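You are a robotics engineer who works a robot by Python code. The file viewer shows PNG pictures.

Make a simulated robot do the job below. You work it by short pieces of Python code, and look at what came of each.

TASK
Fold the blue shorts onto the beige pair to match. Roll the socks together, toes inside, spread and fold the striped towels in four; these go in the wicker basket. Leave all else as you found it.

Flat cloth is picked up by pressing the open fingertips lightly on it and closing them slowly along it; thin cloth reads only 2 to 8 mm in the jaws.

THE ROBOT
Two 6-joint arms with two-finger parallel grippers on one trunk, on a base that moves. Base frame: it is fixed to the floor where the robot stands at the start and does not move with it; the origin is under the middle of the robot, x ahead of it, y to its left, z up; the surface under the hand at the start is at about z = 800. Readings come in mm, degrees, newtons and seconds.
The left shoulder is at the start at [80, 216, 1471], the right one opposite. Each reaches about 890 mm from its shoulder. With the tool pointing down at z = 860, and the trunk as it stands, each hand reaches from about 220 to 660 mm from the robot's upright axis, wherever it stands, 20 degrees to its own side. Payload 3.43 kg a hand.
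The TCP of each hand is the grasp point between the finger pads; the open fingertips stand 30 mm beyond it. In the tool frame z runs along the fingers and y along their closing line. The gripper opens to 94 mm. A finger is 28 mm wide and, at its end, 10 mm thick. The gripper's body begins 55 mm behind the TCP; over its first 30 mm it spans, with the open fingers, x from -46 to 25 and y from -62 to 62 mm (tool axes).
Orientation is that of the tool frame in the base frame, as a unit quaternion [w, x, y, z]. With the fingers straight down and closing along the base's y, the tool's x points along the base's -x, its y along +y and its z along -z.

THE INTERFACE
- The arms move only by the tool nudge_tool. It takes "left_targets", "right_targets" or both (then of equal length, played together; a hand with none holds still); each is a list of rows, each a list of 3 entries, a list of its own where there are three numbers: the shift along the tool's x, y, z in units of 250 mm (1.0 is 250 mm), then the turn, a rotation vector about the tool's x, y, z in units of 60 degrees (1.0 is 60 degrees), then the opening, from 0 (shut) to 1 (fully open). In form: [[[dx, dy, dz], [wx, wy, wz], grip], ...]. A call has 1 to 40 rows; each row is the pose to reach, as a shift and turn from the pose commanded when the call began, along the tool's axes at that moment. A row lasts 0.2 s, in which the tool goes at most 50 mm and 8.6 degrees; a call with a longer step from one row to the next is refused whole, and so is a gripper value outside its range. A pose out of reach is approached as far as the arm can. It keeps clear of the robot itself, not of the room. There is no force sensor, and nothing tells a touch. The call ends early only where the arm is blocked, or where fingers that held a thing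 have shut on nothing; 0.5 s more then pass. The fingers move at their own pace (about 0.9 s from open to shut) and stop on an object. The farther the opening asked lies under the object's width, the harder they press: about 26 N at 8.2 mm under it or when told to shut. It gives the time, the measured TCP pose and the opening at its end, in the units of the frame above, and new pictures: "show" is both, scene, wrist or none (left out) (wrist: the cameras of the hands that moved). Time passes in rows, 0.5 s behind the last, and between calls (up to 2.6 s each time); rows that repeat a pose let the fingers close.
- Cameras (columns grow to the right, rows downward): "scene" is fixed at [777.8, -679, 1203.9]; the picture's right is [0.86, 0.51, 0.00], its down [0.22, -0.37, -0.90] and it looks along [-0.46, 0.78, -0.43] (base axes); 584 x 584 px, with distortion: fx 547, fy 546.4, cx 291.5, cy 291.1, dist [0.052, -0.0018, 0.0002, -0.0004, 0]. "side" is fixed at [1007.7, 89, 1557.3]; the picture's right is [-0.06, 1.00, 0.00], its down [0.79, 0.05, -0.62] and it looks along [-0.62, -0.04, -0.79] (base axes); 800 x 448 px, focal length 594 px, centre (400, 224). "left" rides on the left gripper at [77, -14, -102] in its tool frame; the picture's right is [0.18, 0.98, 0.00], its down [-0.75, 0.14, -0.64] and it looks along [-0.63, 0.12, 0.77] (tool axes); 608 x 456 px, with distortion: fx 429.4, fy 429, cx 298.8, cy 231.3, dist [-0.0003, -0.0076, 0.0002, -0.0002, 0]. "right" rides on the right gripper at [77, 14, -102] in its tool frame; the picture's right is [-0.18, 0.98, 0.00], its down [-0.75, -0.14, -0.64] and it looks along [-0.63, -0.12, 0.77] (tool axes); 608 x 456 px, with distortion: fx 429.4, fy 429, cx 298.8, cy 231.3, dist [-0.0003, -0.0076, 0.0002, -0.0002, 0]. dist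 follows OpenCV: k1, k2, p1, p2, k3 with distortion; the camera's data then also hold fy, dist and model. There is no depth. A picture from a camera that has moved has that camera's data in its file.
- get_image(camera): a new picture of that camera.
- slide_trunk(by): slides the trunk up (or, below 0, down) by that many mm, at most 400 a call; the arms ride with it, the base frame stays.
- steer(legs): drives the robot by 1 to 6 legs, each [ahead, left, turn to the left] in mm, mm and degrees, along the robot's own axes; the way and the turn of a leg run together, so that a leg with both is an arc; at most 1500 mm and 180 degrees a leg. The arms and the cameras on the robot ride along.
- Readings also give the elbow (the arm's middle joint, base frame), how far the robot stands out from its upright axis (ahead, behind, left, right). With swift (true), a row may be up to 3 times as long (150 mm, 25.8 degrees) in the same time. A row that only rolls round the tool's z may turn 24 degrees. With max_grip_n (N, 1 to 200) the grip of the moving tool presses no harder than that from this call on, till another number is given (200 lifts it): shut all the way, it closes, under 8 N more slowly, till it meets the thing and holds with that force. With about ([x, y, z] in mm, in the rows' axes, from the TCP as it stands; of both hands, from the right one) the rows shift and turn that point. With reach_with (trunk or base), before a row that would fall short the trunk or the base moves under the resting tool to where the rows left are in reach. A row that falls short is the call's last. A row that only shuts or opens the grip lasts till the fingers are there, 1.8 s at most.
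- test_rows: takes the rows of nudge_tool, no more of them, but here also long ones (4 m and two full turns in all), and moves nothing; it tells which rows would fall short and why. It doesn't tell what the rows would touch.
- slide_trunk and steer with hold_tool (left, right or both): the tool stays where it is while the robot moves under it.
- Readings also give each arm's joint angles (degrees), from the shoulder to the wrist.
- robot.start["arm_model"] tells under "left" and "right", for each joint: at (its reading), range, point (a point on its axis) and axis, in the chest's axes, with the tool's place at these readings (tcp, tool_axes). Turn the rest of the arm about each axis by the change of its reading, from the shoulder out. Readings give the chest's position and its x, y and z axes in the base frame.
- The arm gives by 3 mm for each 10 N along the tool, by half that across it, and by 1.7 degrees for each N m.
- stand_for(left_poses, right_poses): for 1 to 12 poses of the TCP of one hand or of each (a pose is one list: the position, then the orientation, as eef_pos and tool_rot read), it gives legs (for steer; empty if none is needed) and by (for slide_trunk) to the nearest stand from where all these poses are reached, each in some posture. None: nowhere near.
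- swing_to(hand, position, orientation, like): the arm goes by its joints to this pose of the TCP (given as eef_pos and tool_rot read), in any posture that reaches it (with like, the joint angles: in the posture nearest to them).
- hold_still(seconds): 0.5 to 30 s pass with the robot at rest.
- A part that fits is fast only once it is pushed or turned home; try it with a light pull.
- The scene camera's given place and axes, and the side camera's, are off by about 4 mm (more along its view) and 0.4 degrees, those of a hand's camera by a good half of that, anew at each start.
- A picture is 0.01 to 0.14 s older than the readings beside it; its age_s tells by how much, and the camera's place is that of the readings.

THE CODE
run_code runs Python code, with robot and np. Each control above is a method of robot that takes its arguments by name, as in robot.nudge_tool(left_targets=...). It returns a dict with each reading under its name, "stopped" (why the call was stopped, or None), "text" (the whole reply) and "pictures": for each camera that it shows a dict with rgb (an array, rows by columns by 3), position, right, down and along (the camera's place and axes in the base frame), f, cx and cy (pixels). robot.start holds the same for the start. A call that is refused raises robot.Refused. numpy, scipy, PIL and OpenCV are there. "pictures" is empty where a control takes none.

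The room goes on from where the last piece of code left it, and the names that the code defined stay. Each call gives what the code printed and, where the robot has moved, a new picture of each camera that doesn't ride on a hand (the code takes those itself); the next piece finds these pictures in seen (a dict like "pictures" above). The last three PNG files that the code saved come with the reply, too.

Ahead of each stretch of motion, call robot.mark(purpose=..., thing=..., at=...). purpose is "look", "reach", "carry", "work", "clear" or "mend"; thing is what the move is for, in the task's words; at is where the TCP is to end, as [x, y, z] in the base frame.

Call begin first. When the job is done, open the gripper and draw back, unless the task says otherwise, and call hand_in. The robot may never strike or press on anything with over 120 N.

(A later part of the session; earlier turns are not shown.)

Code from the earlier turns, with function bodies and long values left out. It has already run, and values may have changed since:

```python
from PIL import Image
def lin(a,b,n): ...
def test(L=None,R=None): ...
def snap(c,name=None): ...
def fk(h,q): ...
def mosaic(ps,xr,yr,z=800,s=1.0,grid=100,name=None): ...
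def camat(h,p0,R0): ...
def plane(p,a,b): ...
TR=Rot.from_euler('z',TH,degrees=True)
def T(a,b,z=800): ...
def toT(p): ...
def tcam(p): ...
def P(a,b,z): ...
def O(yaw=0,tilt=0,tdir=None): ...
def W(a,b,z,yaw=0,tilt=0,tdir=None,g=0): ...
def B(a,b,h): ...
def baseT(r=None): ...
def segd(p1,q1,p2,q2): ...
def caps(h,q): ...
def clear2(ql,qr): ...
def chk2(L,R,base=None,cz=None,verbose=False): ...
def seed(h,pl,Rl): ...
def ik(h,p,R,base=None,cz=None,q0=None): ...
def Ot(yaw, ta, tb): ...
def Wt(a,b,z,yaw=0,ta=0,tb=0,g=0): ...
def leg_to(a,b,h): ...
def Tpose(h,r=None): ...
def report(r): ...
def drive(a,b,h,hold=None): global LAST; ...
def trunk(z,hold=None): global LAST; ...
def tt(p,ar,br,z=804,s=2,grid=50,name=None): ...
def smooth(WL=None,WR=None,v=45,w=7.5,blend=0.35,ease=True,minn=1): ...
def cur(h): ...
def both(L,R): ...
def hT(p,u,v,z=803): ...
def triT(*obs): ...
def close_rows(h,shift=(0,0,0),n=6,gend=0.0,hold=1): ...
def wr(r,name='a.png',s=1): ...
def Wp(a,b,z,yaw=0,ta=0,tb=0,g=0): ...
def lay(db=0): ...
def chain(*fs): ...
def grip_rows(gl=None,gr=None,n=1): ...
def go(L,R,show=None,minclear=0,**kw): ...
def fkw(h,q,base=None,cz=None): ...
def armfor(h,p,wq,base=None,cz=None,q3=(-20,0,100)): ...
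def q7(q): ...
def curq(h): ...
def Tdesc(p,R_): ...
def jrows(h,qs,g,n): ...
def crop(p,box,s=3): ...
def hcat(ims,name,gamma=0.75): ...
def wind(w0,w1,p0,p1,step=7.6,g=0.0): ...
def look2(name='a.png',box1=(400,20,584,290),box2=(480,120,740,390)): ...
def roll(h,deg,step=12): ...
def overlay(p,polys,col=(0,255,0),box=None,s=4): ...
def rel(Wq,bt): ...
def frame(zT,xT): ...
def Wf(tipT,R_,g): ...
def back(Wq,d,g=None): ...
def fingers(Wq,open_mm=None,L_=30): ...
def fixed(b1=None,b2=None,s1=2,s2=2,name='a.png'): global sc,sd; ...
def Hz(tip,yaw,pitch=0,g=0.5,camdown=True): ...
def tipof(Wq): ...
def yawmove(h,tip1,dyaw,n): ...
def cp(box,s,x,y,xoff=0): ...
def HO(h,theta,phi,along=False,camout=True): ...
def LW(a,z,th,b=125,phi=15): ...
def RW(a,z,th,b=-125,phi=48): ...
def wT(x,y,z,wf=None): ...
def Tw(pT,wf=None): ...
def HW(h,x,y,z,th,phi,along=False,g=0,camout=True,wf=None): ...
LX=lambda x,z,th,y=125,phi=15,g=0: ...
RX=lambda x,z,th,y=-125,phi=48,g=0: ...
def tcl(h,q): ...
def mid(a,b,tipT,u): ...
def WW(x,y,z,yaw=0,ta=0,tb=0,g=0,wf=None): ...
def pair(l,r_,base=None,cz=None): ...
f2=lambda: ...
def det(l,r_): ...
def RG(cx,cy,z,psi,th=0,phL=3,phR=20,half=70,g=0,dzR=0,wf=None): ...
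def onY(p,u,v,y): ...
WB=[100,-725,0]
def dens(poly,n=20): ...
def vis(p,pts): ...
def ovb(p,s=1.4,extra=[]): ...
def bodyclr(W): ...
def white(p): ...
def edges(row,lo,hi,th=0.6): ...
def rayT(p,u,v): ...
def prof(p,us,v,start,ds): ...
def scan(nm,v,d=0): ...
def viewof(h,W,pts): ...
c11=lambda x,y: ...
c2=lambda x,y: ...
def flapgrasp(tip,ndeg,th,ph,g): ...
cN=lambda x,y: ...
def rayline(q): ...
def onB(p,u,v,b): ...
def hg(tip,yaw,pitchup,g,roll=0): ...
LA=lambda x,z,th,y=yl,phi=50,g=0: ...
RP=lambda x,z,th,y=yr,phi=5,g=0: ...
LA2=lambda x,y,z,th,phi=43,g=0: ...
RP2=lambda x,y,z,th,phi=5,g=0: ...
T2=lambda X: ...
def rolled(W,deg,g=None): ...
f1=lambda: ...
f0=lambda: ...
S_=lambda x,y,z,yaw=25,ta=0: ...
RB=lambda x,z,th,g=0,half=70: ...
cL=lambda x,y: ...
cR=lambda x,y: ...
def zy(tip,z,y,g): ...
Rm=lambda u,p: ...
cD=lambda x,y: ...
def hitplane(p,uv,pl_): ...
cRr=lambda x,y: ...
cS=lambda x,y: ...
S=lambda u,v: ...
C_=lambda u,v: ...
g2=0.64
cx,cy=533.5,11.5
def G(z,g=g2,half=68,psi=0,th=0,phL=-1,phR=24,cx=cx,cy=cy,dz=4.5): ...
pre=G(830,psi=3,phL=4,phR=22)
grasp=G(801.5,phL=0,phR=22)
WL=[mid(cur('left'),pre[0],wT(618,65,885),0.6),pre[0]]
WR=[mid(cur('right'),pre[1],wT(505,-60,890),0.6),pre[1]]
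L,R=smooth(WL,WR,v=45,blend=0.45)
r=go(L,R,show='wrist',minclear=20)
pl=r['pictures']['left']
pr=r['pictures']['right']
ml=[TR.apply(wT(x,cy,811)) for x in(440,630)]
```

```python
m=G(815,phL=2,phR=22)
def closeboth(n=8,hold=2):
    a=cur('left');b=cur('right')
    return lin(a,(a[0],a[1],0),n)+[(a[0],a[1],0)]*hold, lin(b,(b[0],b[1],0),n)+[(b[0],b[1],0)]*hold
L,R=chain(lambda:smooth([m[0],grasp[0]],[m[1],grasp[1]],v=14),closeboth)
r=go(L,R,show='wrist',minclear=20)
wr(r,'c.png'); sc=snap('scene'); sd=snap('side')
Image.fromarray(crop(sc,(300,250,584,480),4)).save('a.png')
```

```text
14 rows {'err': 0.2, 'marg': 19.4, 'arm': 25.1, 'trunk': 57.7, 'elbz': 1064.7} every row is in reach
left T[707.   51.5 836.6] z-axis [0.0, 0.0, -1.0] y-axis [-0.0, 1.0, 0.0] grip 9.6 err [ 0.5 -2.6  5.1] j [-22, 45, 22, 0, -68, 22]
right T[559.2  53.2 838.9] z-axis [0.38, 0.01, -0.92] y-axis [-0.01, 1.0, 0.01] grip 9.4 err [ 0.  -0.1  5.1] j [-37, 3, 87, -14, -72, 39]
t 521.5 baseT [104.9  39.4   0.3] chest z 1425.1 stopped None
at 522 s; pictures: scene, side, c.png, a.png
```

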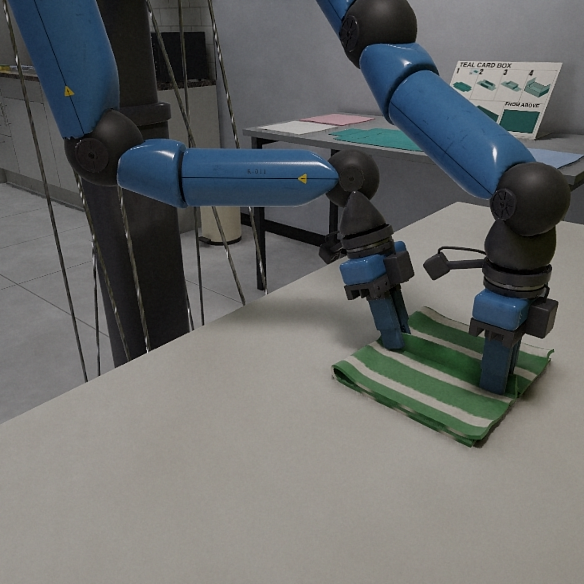

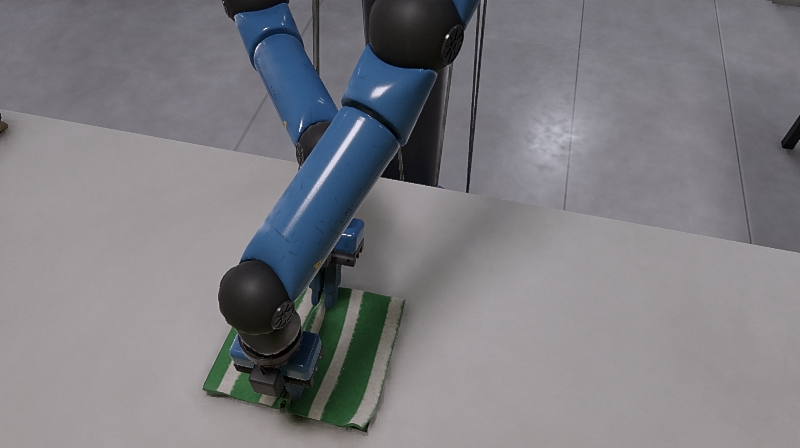

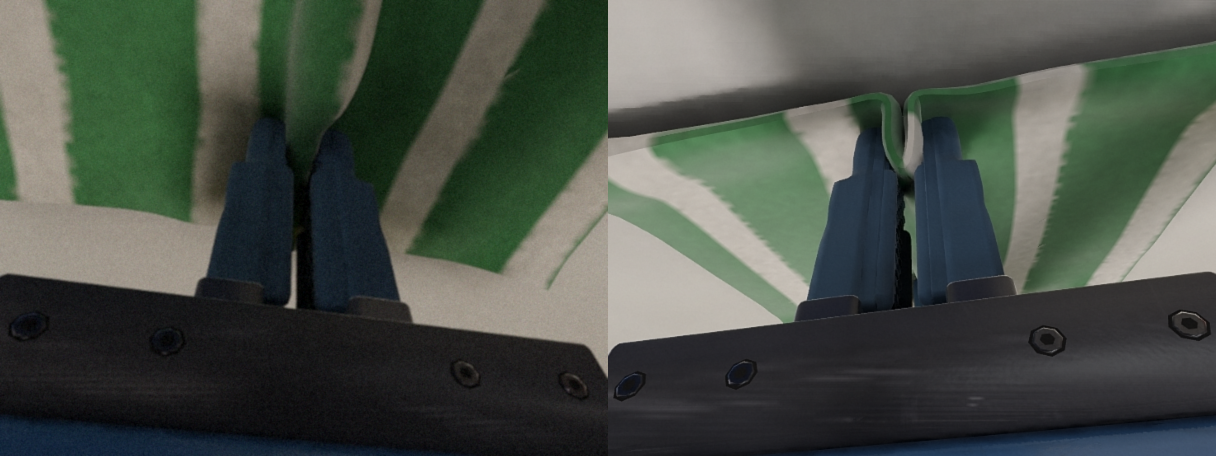

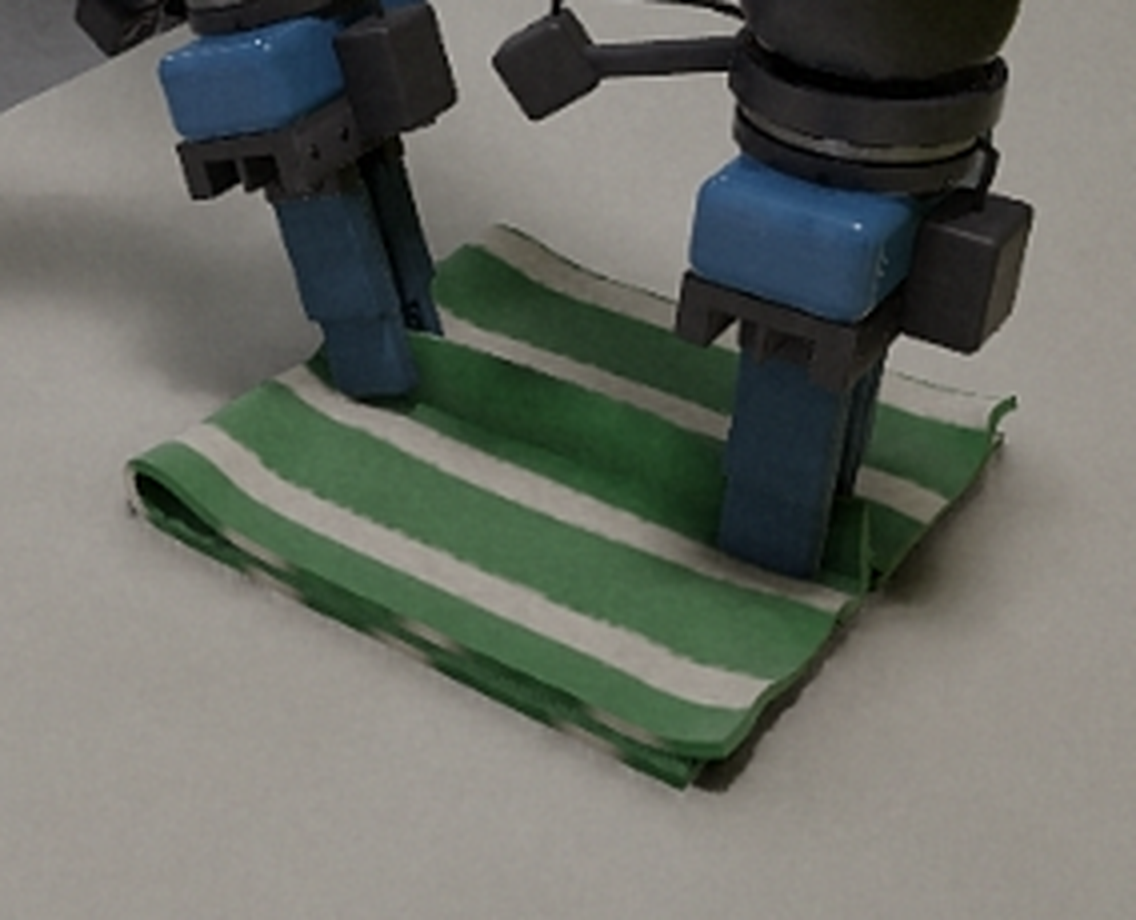

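```python
Ws=[G(830,0,psi=6,phL=2.5,phR=22),G(868,0,psi=16,th=2,phL=3,phR=22),G(955,0,psi=42,th=16,phL=5,phR=22,cx=545,cy=8),RG(600,0,1095,90,48,7,21,68,0,4.5)]
L,R=smooth([w[0] for w in Ws],[w[1] for w in Ws],v=40,blend=0.45)
print([det(a,b)[0][0] for a,b in zip(L,R)],[round(np.linalg.norm(tipof(a)-tipof(b))) for a,b in zip(L,R)])
robot.mark(purpose='work',thing='green striped towel: second fold',at=list(Ws[-1][1][0]))
r=go(L,R,show='wrist',minclear=18)
wr(r,'c.png'); sc=snap('scene'); sd=snap('side')
hcat([crop(sc,(380,50,584,350),3),crop(sd,(150,200,450,448),3)],'a.png',0.8)
```

```text
[29, 29, 33, 31, 32, 33, 33, 31, 28, 26, 26, 29, 33, 39, 43] [136, 136, 135, 133, 132, 132, 131, 129, 126, 123, 123, 125, 128, 133, 136]
15 rows {'err': 0.1, 'marg': 17.4, 'arm': 25.6, 'trunk': 59.1, 'elbz': 1063.1} every row is in reach
left T[ 681.6  112.3 1115.3] z-axis [0.74, -0.11, -0.67] y-axis [-0.67, -0.0, -0.74] grip 8.4 err [-0.9 -1.8  0.4] j [-19, 10, 120, -8, -83, 104]
right T[ 684.8  -38.1 1118.8] z-axis [0.69, 0.36, -0.62] y-axis [-0.67, -0.0, -0.74] grip 8.8 err [ 0.2 -1.8  0.6] j [-10, 9, 120, 14, -80, -86]
t 525.1 baseT [104.9  39.4   0.3] chest z 1425.1 stopped None
at 526 s; pictures: scene, side, c.png, a.png
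```

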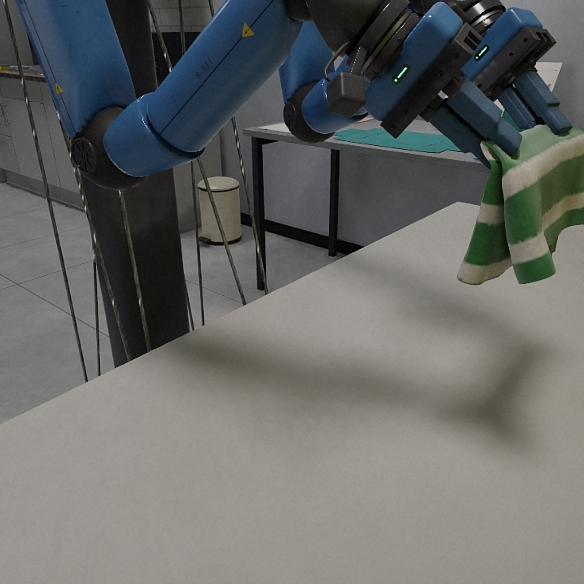

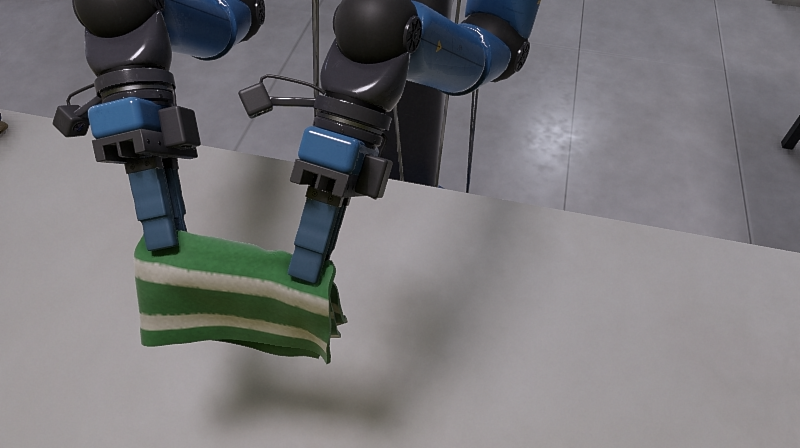

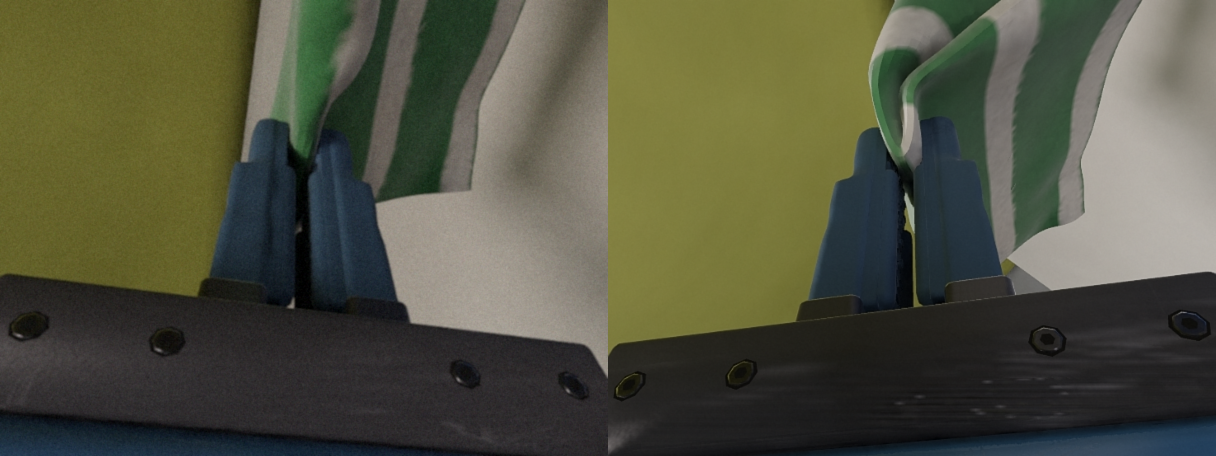

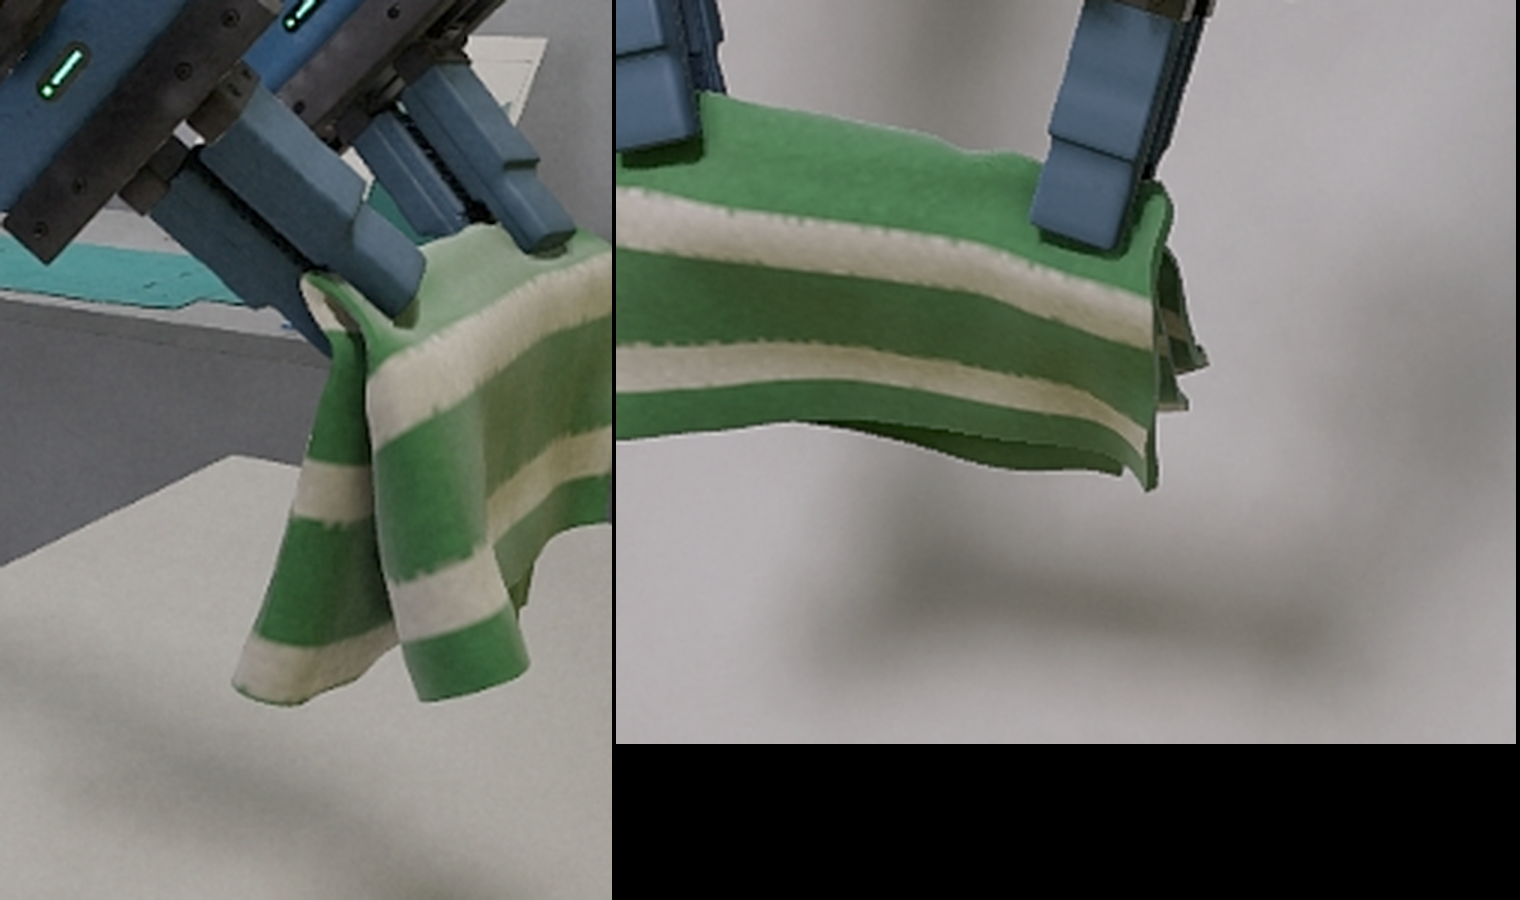

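```python
robot.mark(purpose='carry',thing='green striped towel to the wicker basket',at=list(RB(650,880,6)[1][0]))
r=drive(*WB)
pl=snap('left');pr=snap('right');sc=snap('scene')
Image.fromarray(np.hstack([pl['rgb'],pr['rgb']])).save('c.png')
RBg=lambda x,z,th,g=0:RB(x,z,th,g,68)
Ws=[RBg(750,1075,55),RBg(812,978,56),RBg(745,935,42),RBg(695,902,24),RBg(650,880,6)]
for w in Ws: print(pair(*w),bodyclr(w[0]),bodyclr(w[1]))
```

```text
left T[ 675.9 -651.9 1115. ] z-axis [0.74, -0.13, -0.66] y-axis [-0.67, 0.0, -0.74] grip 8.4 err [0. 0. 0.] j [-19, 10, 120, -7, -82, 104]
right T[ 677.4 -802.1 1118.4] z-axis [0.7, 0.36, -0.62] y-axis [-0.67, 0.0, -0.74] grip 8.6 err [0. 0. 0.] j [-10, 9, 120, 14, -80, -86]
t 530.5 baseT [  96.4 -721.    -0.3] chest z 1425.1 stopped None
L[-15  26  87  -6 -59 102] e0 m56 R[ -6  26  87  19 -58 -97] e0 m57 clr[43. 77.] 160 181
L[-13  35  54  -8 -33 104] e0 m52 R[  -6   36   52   30  -35 -112] e0 m50 clr[43. 82.] 72 122
L[-14  29  64  -3 -51 103] e0 m62 R[  -6   29   64   22  -51 -100] e0 m62 clr[43. 79.] 60 91
L[-14  31  62   1 -68 102] e0 m47 R[ -6  30  62  20 -68 -92] e0 m47 clr[43. 80.] 57 58
L[-13  37  52   6 -81 102] e0 m34 R[ -6  35  53  21 -81 -88] e0 m34 clr[43. 82.] 41 38
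at 531 s; pictures: scene, side, c.png
```

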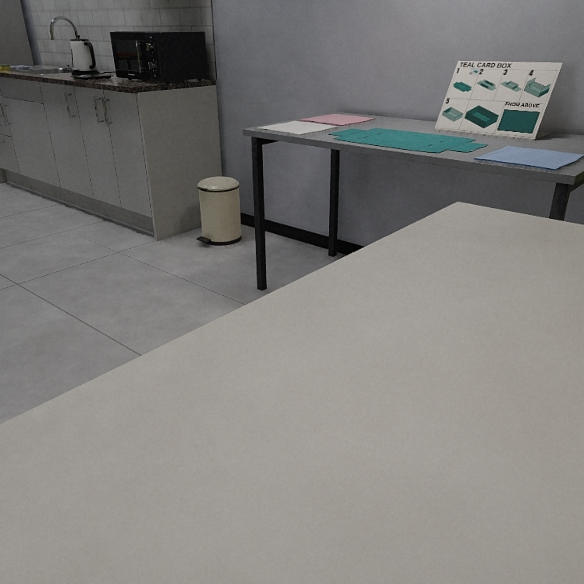

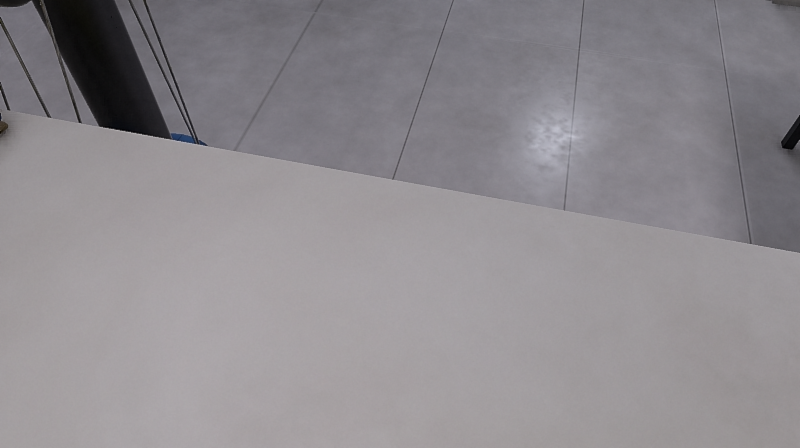

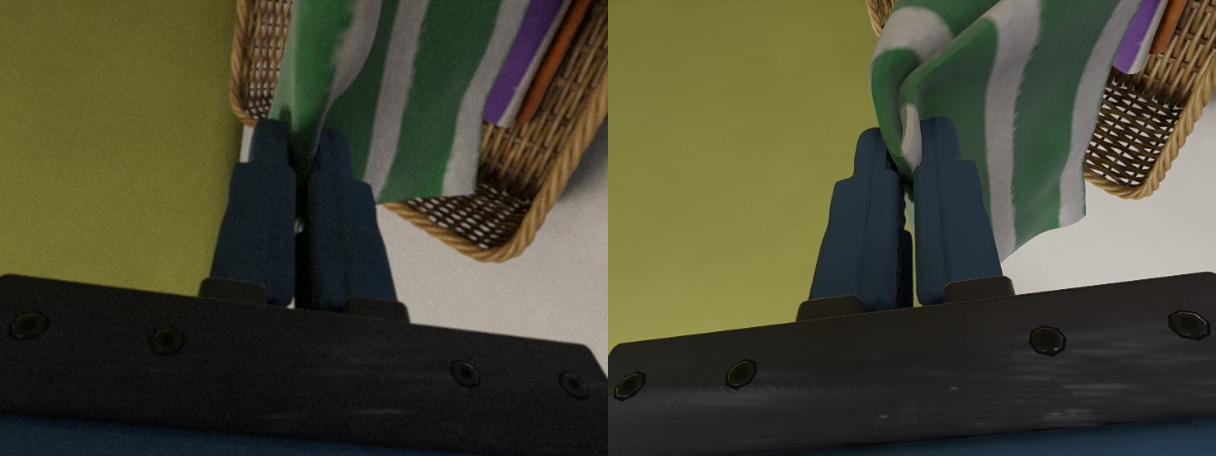

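```python
Ws=[RBg(750,1075,55),RBg(814,976,56),RBg(745,935,42),RBg(695,902,24),RBg(652,881,6)]
robot.mark(purpose='carry',thing='green striped towel onto the stack in the wicker basket',at=list(Ws[-1][1][0]))
L,R=chain(lambda:smooth([w[0] for w in Ws[:2]],[w[1] for w in Ws[:2]],v=42),lambda:smooth([w[0] for w in Ws[2:]],[w[1] for w in Ws[2:]],v=28))
print(min(min(bodyclr(a),bodyclr(b)) for a,b in zip(L,R)))
r=go(L,R,show='wrist',minclear=18)
wr(r,'c.png',1.3)
```

```text
40
17 rows {'err': 0.1, 'marg': 30.8, 'arm': 42.8, 'trunk': 70.0, 'elbz': 1077.2} every row is in reach
left T[ 749.  -661.9  910.9] z-axis [0.11, -0.12, -0.99] y-axis [-0.99, -0.0, -0.11] grip 8.0 err [ 0.1 -1.6  0.3] j [-13, 37, 52, 6, -81, 103]
right T[ 748.8 -811.9  913.5] z-axis [0.1, 0.36, -0.93] y-axis [-0.99, 0.0, -0.11] grip 8.2 err [-0.3 -1.2  0.1] j [-6, 35, 54, 21, -81, -88]
t 534.5 baseT [  96.4 -721.2   -0.3] chest z 1425.1 stopped None
at 535 s; pictures: scene, side, c.png
```

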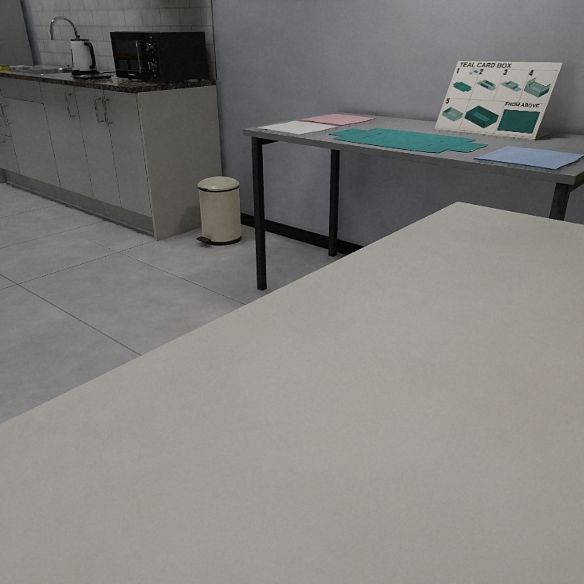

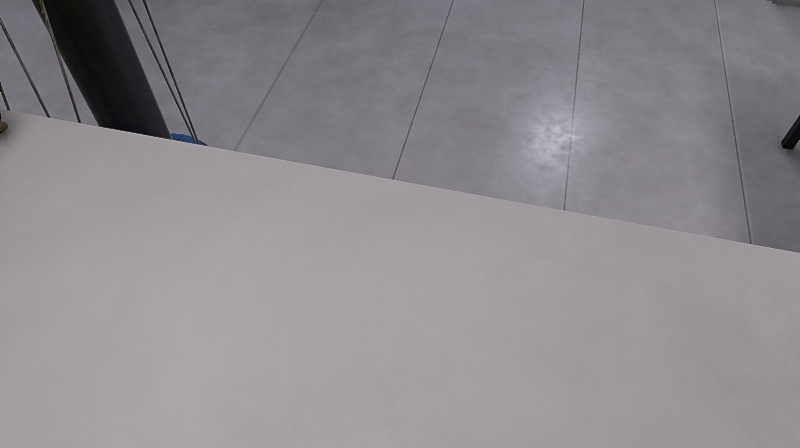

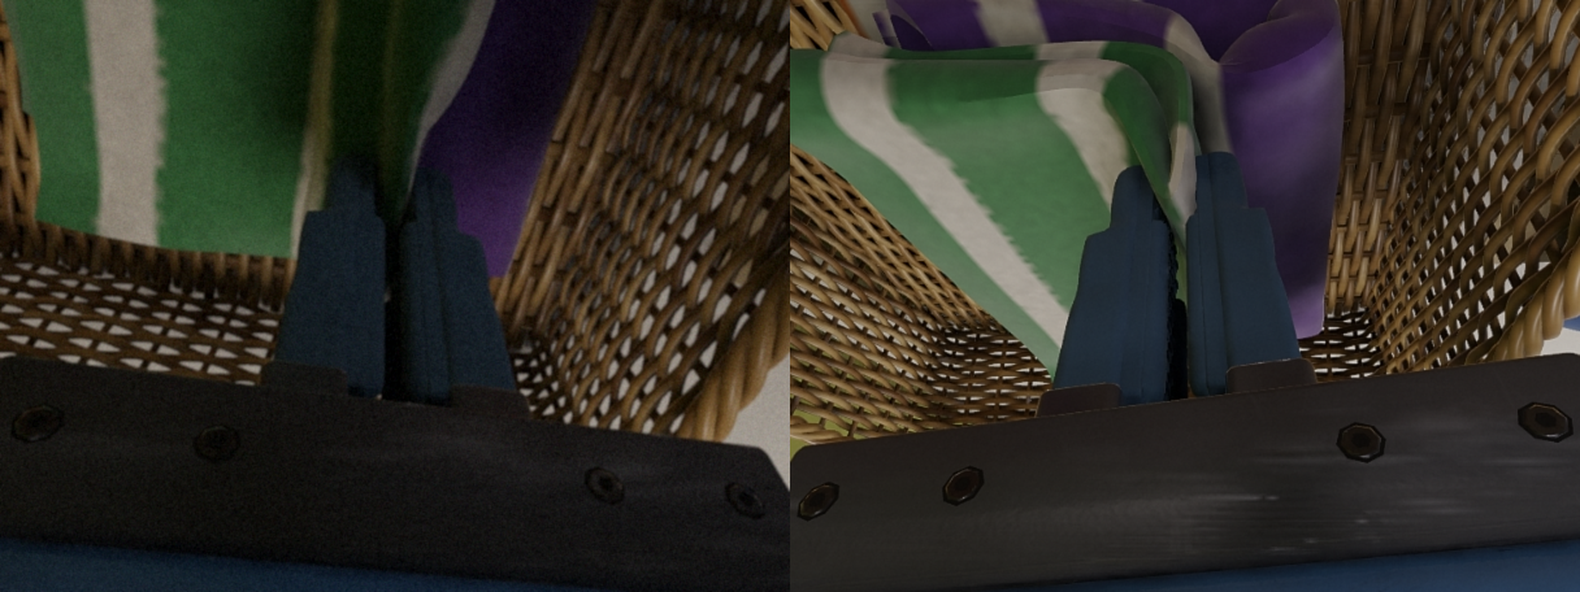

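```python
pl=r['pictures']['left'];pr=r['pictures']['right']
for z in(840,850,860): print(z,hT(pl,431,108,z),hT(pl,395,205,z),hT(pr,420,115,z),hT(pr,408,250,z))
print('green far', hT(pl,28,170,865),hT(pl,12,20,865))
print(tipof(cur('left')),tipof(cur('right')))
g=lambda im:(255*(im/255.)**0.6).astype(np.uint8)
Image.fromarray(np.hstack([g(crop(pl,(150,0,500,260),2)),g(crop(pr,(0,0,480,260),2))])).save('a.png')
```

```text
840 [ 703.3 -683.   840. ] [ 704.  -635.8  840. ] [ 703.5 -769.8  840. ] [ 702.5 -631.1  840. ]
850 [ 706.  -685.3  850. ] [ 706.6 -640.7  850. ] [ 705.2 -780.6  850. ] [ 704.2 -651.9  850. ]
860 [ 708.7 -687.6  860. ] [ 709.3 -645.6  860. ] [ 706.9 -791.4  860. ] [ 706.  -672.7  860. ]
green far [ 864.3 -629.2  865. ] [ 861.3 -688.3  865. ]
[ 752. -664.  881.] [ 752.  -800.   885.5]
at 535 s; pictures: a.png
```

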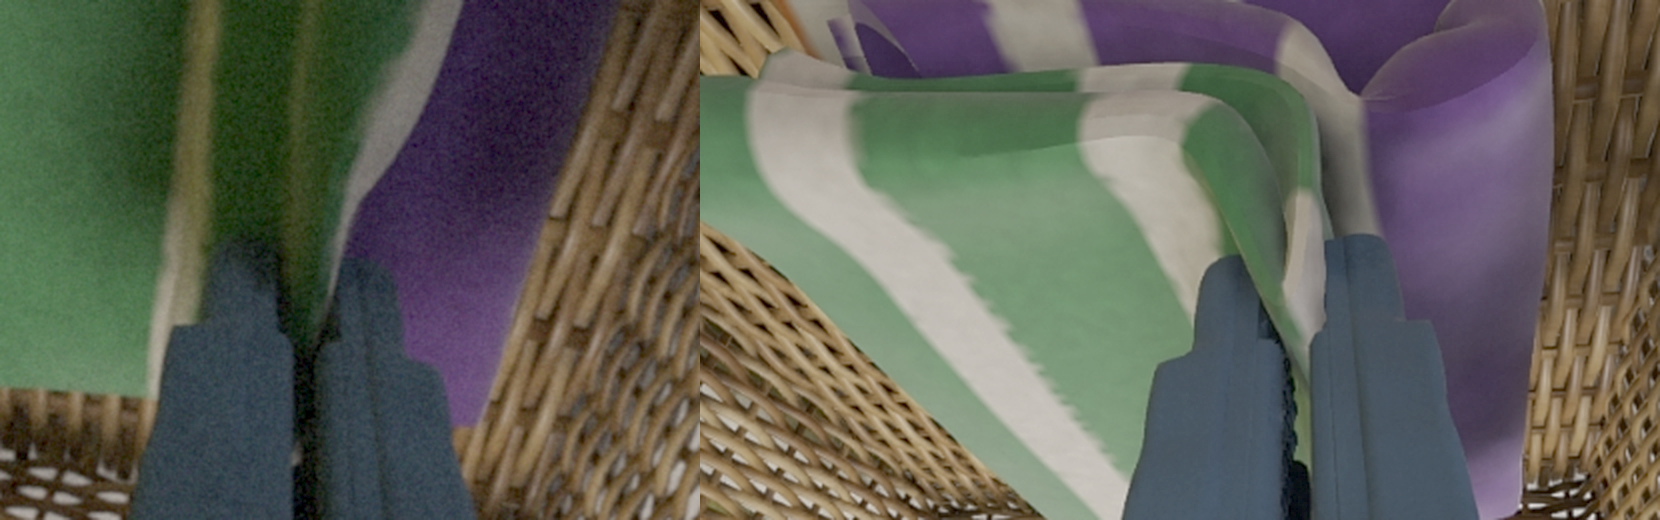

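```python
Image.fromarray(g(crop(pr,(0,0,200,120),6))).save('a.png')
for nm,u,v,z in[('purple far',70,12,840),('purple far2',88,36,845),('orange',47,15,822),('green lower far corner',35,28,858),('purple ridge R end',400,5,850),('purple side',200,5,845),('green side',200,35,860)]:
    print(nm,hT(pr,u,v,z))
```

```text
purple far [ 829.8 -839.1  840. ]
purple far2 [ 825.6 -832.3  845. ]
orange [ 853.6 -828.8  822. ]
green lower far corner [ 831.7 -846.2  858. ]
purple ridge R end [ 714.8 -831.3  850. ]
purple side [ 780.2 -837.6  845. ]
green side [ 778.1 -837.1  860. ]
at 535 s; pictures: a.png
```

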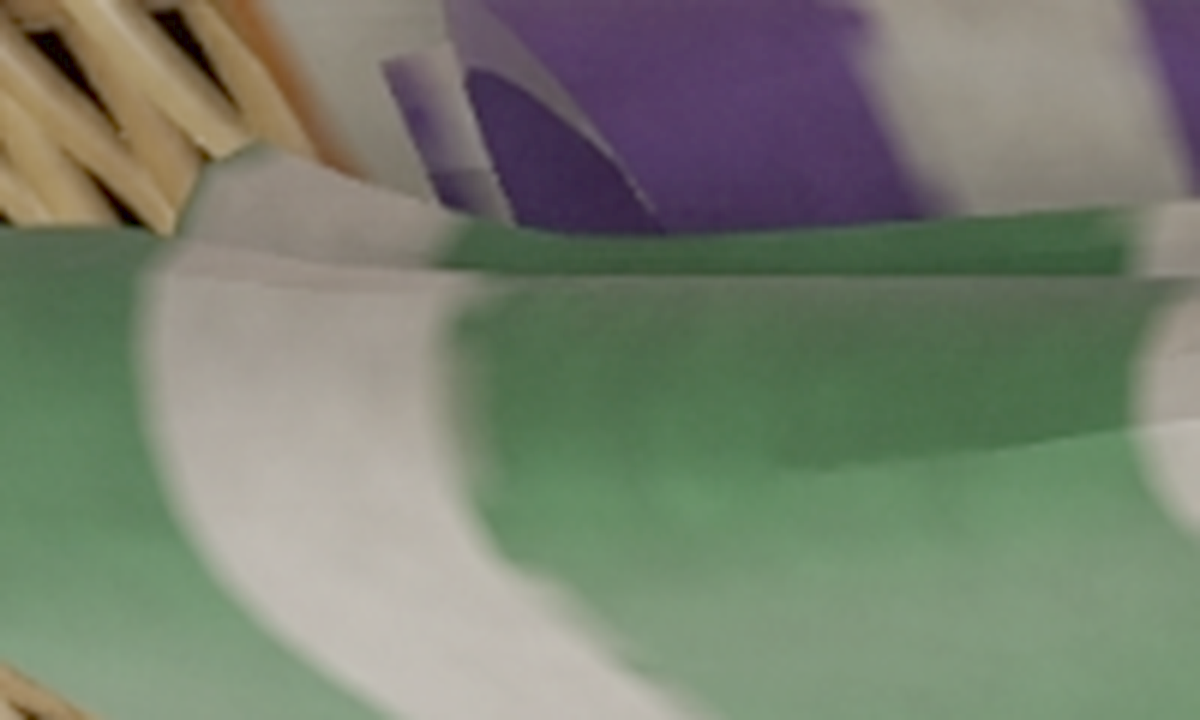

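```python
g3=0.42
a=cur('left');b=cur('right')
endL=WW(598,87,1005,-22,16,-8,g3,wf=WB); endR=WW(598,-88,1005,22,16,8,g3,wf=WB)
up=RBg(636,935,8,g3)
robot.mark(purpose='clear',thing='green striped towel in the wicker basket',at=list(endR[0]))
L,R=chain(lambda:([(a[0],a[1],g3)],[(b[0],b[1],g3)]),lambda:smooth([up[0]],[up[1]],v=30))
print(min(min(bodyclr(a),bodyclr(b)) for a,b in zip(L,R)))
L,R=chain(lambda:([(a[0],a[1],g3)],[(b[0],b[1],g3)]),lambda:smooth([up[0],endL],[up[1],endR],v=35))
print(min(min(bodyclr(a),bodyclr(b)) for a,b in zip(L,R)),chk2(L,R),len(L))
print([det(a,b)[0][0] for a,b in zip(L,R)])
```

```text
40
40 {'err': 0.2, 'marg': 12.9, 'arm': 38.5, 'trunk': 77.7, 'elbz': 1104.3} 19
[43, 43, 43, 42, 42, 39, 39, 40, 45, 52, 60, 69, 64, 60, 57, 55, 54, 54, 55]
at 535 s; pictures: none, as the robot has not moved
```

```python
r=go(L,R,show='wrist',minclear=18)
pl=r['pictures']['left'];pr=r['pictures']['right']
g8=lambda im:(255*(im/255.)**0.75).astype(np.uint8)
Image.fromarray(g8(pl['rgb'])).resize((1216,912),Image.LANCZOS).save('a.png')
Image.fromarray(g8(pr['rgb'])).resize((1216,912),Image.LANCZOS).save('b.png')
```

```text
19 rows {'err': 0.2, 'marg': 12.9, 'arm': 38.5, 'trunk': 77.7, 'elbz': 1104.3} every row is in reach
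left T[ 689.5 -635.4 1033.7] z-axis [0.28, -0.13, -0.95] y-axis [0.38, 0.93, -0.02] grip 39.8 err [-0.2 -1.6  0.2] j [-12, 22, 98, 4, -102, -8]
right T[ 689.6 -818.2 1033.4] z-axis [0.28, 0.14, -0.95] y-axis [-0.38, 0.92, 0.03] grip 39.2 err [-0.2 -1.1 -0.1] j [-12, 22, 98, 5, -102, -9]
t 539.5 baseT [  96.3 -721.2   -0.3] chest z 1425.1 stopped None
at 540 s; pictures: scene, side, a.png, b.png
```

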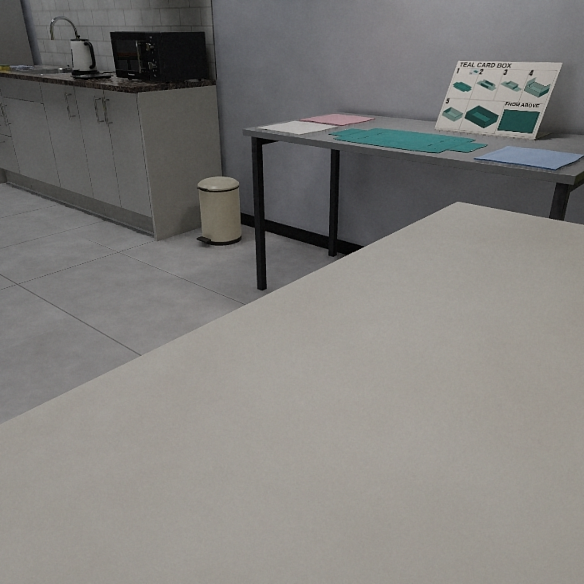

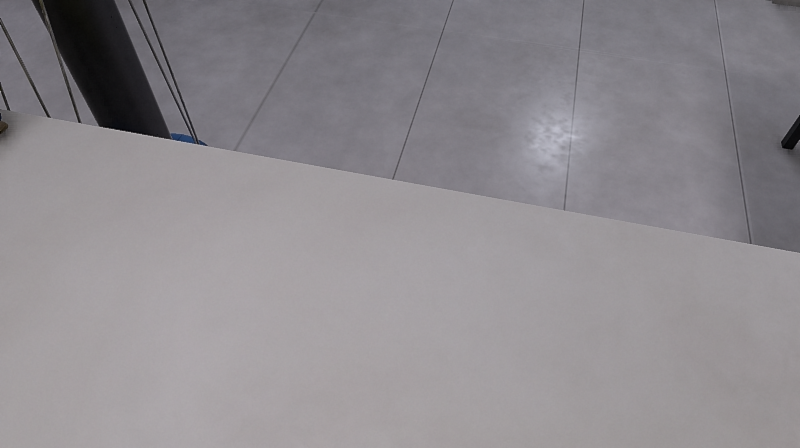

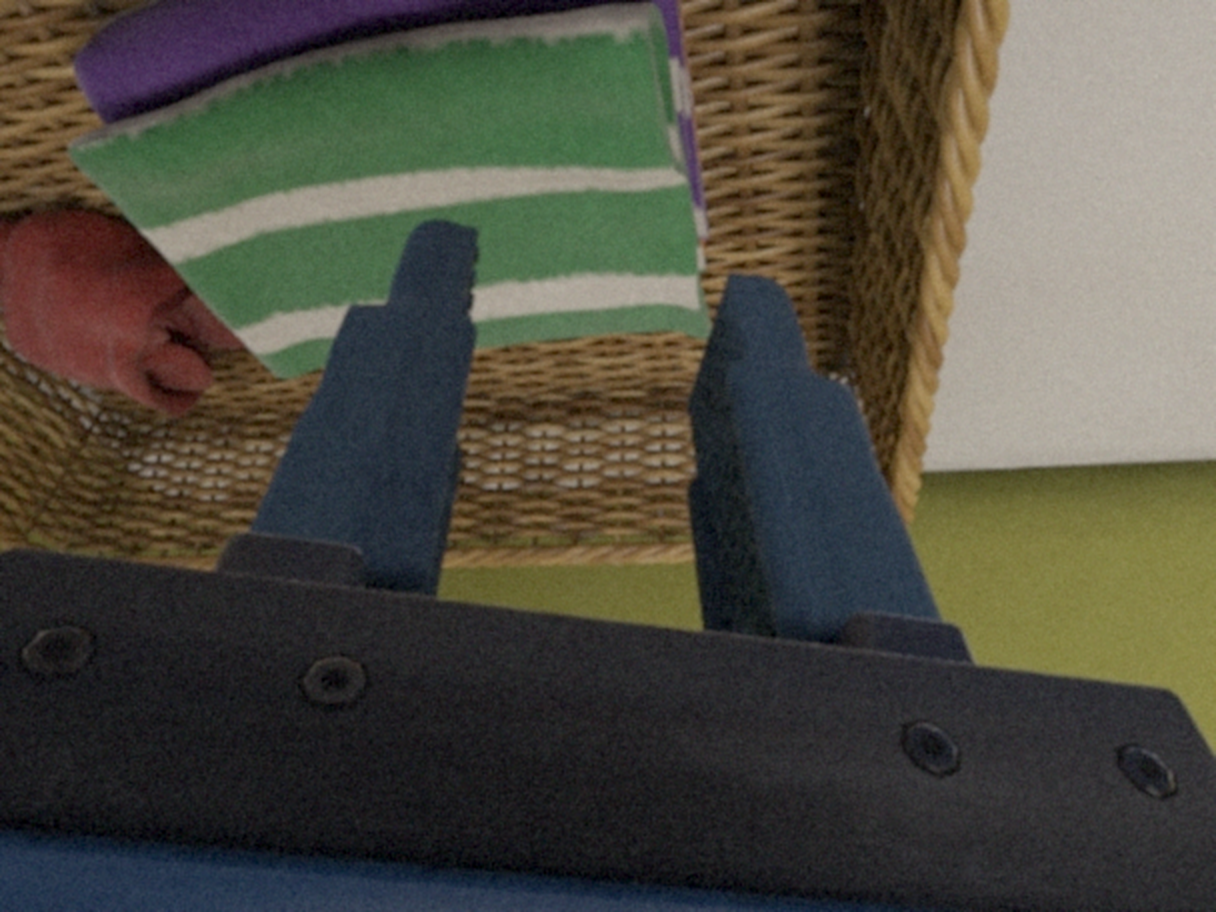

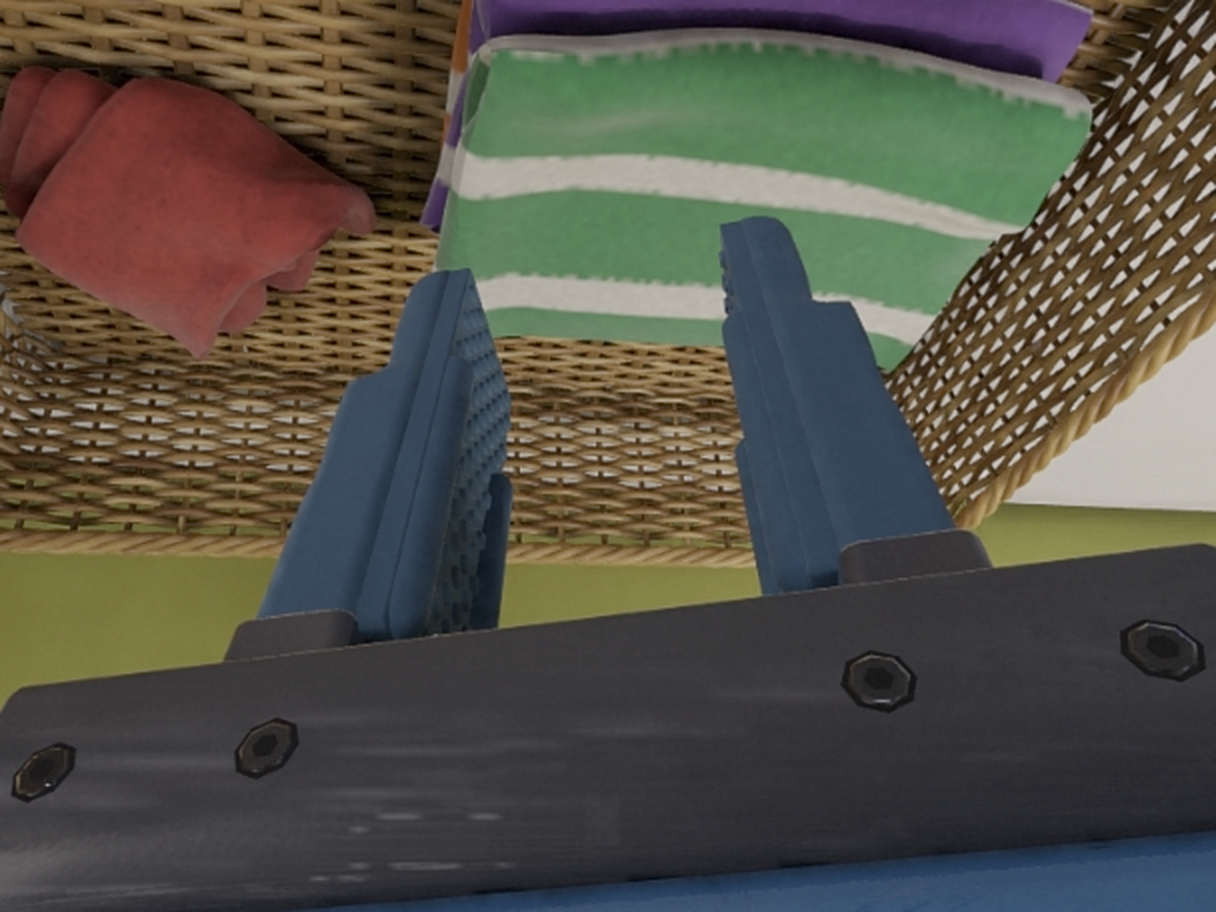

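```python
h2=lambda u,v:(u/2-0.5,v/2-0.5)
for k,a,b in[('ridgeR',(68,150),(490,42)),('ridgeL',(655,8),(1090,105)),('farL',(708,338),(893,372)),('purple ridge L',(680,0),(1092,12))]:
    X,res=triT((pl,*h2(*a)),(pr,*h2(*b))); print(k,X,res)
print('farR',hT(pl,*h2(282,378),862))
import itertools
def camview(h,Wq,pts):
    p,R_,_=Wq; s=1 if h=='right' else -1
    c=p+R_.apply([77,14*s,-102]); rt=R_.apply([-0.18*s,0.98,0]); dn=R_.apply([-0.75,-0.14*s,-0.64]); al=R_.apply([-0.63,-0.12*s,0.77])
    d=np.array([TR.apply(np.array(q,float))-c for q in pts]); z=d@al
    return np.c_[298.8+429*(d@rt)/z,231.3+429*(d@dn)/z]
sh=[(345,-630,845),(625,-630,845),(625,-930,845),(345,-930,845)]
best=[]
for h,s in(('right',-1),('left',1)):
  best=[]
  for x,y,z,yaw,ta,tb in itertools.product((380,430,480),(200,260,320,380),(1000,1060,1120),(70,90),(0,10,20),(0,10,20)):
    yy=s*y-55
    Wq=WW(x,yy,z,-s*yaw,ta,-s*tb,0.9,wf=WB)
    uv=camview(h,Wq,sh); m=min(uv[:,0].min(),608-uv[:,0].max(),uv[:,1].min(),275-uv[:,1].max())
    if m>-25:
        q,e,mg,_=ik(h,Wq[0],Wq[1])
        if e<0.5 and mg>4: best.append((round(m),x,yy,z,yaw,ta,tb,round(mg),np.round(q).astype(int).tolist()))
  print(h); [print(b) for b in sorted(best,reverse=True)[:8]]
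```

```text
ridgeR [ 721.7 -829.5  886.9] [2. 2.]
ridgeL [ 716.2 -637.7  875.2] [0. 0.]
farL [ 848.9 -637.2  878.8] [0.4 0.4]
purple ridge L [ 713.  -633.7  852. ] [13. 13.]
farR [ 872.8 -845.3  862. ]
right
left
(-12, 380, 205, 1000, 90, 20, 20, 8, [16, -14, 137, 26, -107, -95])
at 540 s; pictures: none, as the robot has not moved
```

```python
tgt=cur('right')[0]+TR.apply([-380,0,0])
robot.mark(purpose='clear',thing='hands away from the basket and the shorts',at=list(tgt))
b0=baseT(); r=drive(b0[0]-380,b0[1]-20,0)
pl=snap('left');pr=snap('right')
Image.fromarray(g8(pl['rgb'][:330])).resize((1216,660),Image.LANCZOS).save('a.png')
Image.fromarray(g8(pr['rgb'][:330])).resize((1216,660),Image.LANCZOS).save('b.png')
```

```text
left T[ 311.8 -654.7 1034.4] z-axis [0.28, -0.13, -0.95] y-axis [0.38, 0.93, -0.02] grip 39.8 err [0. 0. 0.] j [-12, 22, 98, 4, -102, -8]
right T[ 312.  -838.  1034.6] z-axis [0.28, 0.14, -0.95] y-axis [-0.38, 0.92, 0.03] grip 39.2 err [0. 0. 0.] j [-11, 22, 98, 5, -102, -9]
t 542.4 baseT [-277.2 -739.9   -0.4] chest z 1425.1 stopped None
at 542 s; pictures: scene, side, a.png, b.png
```

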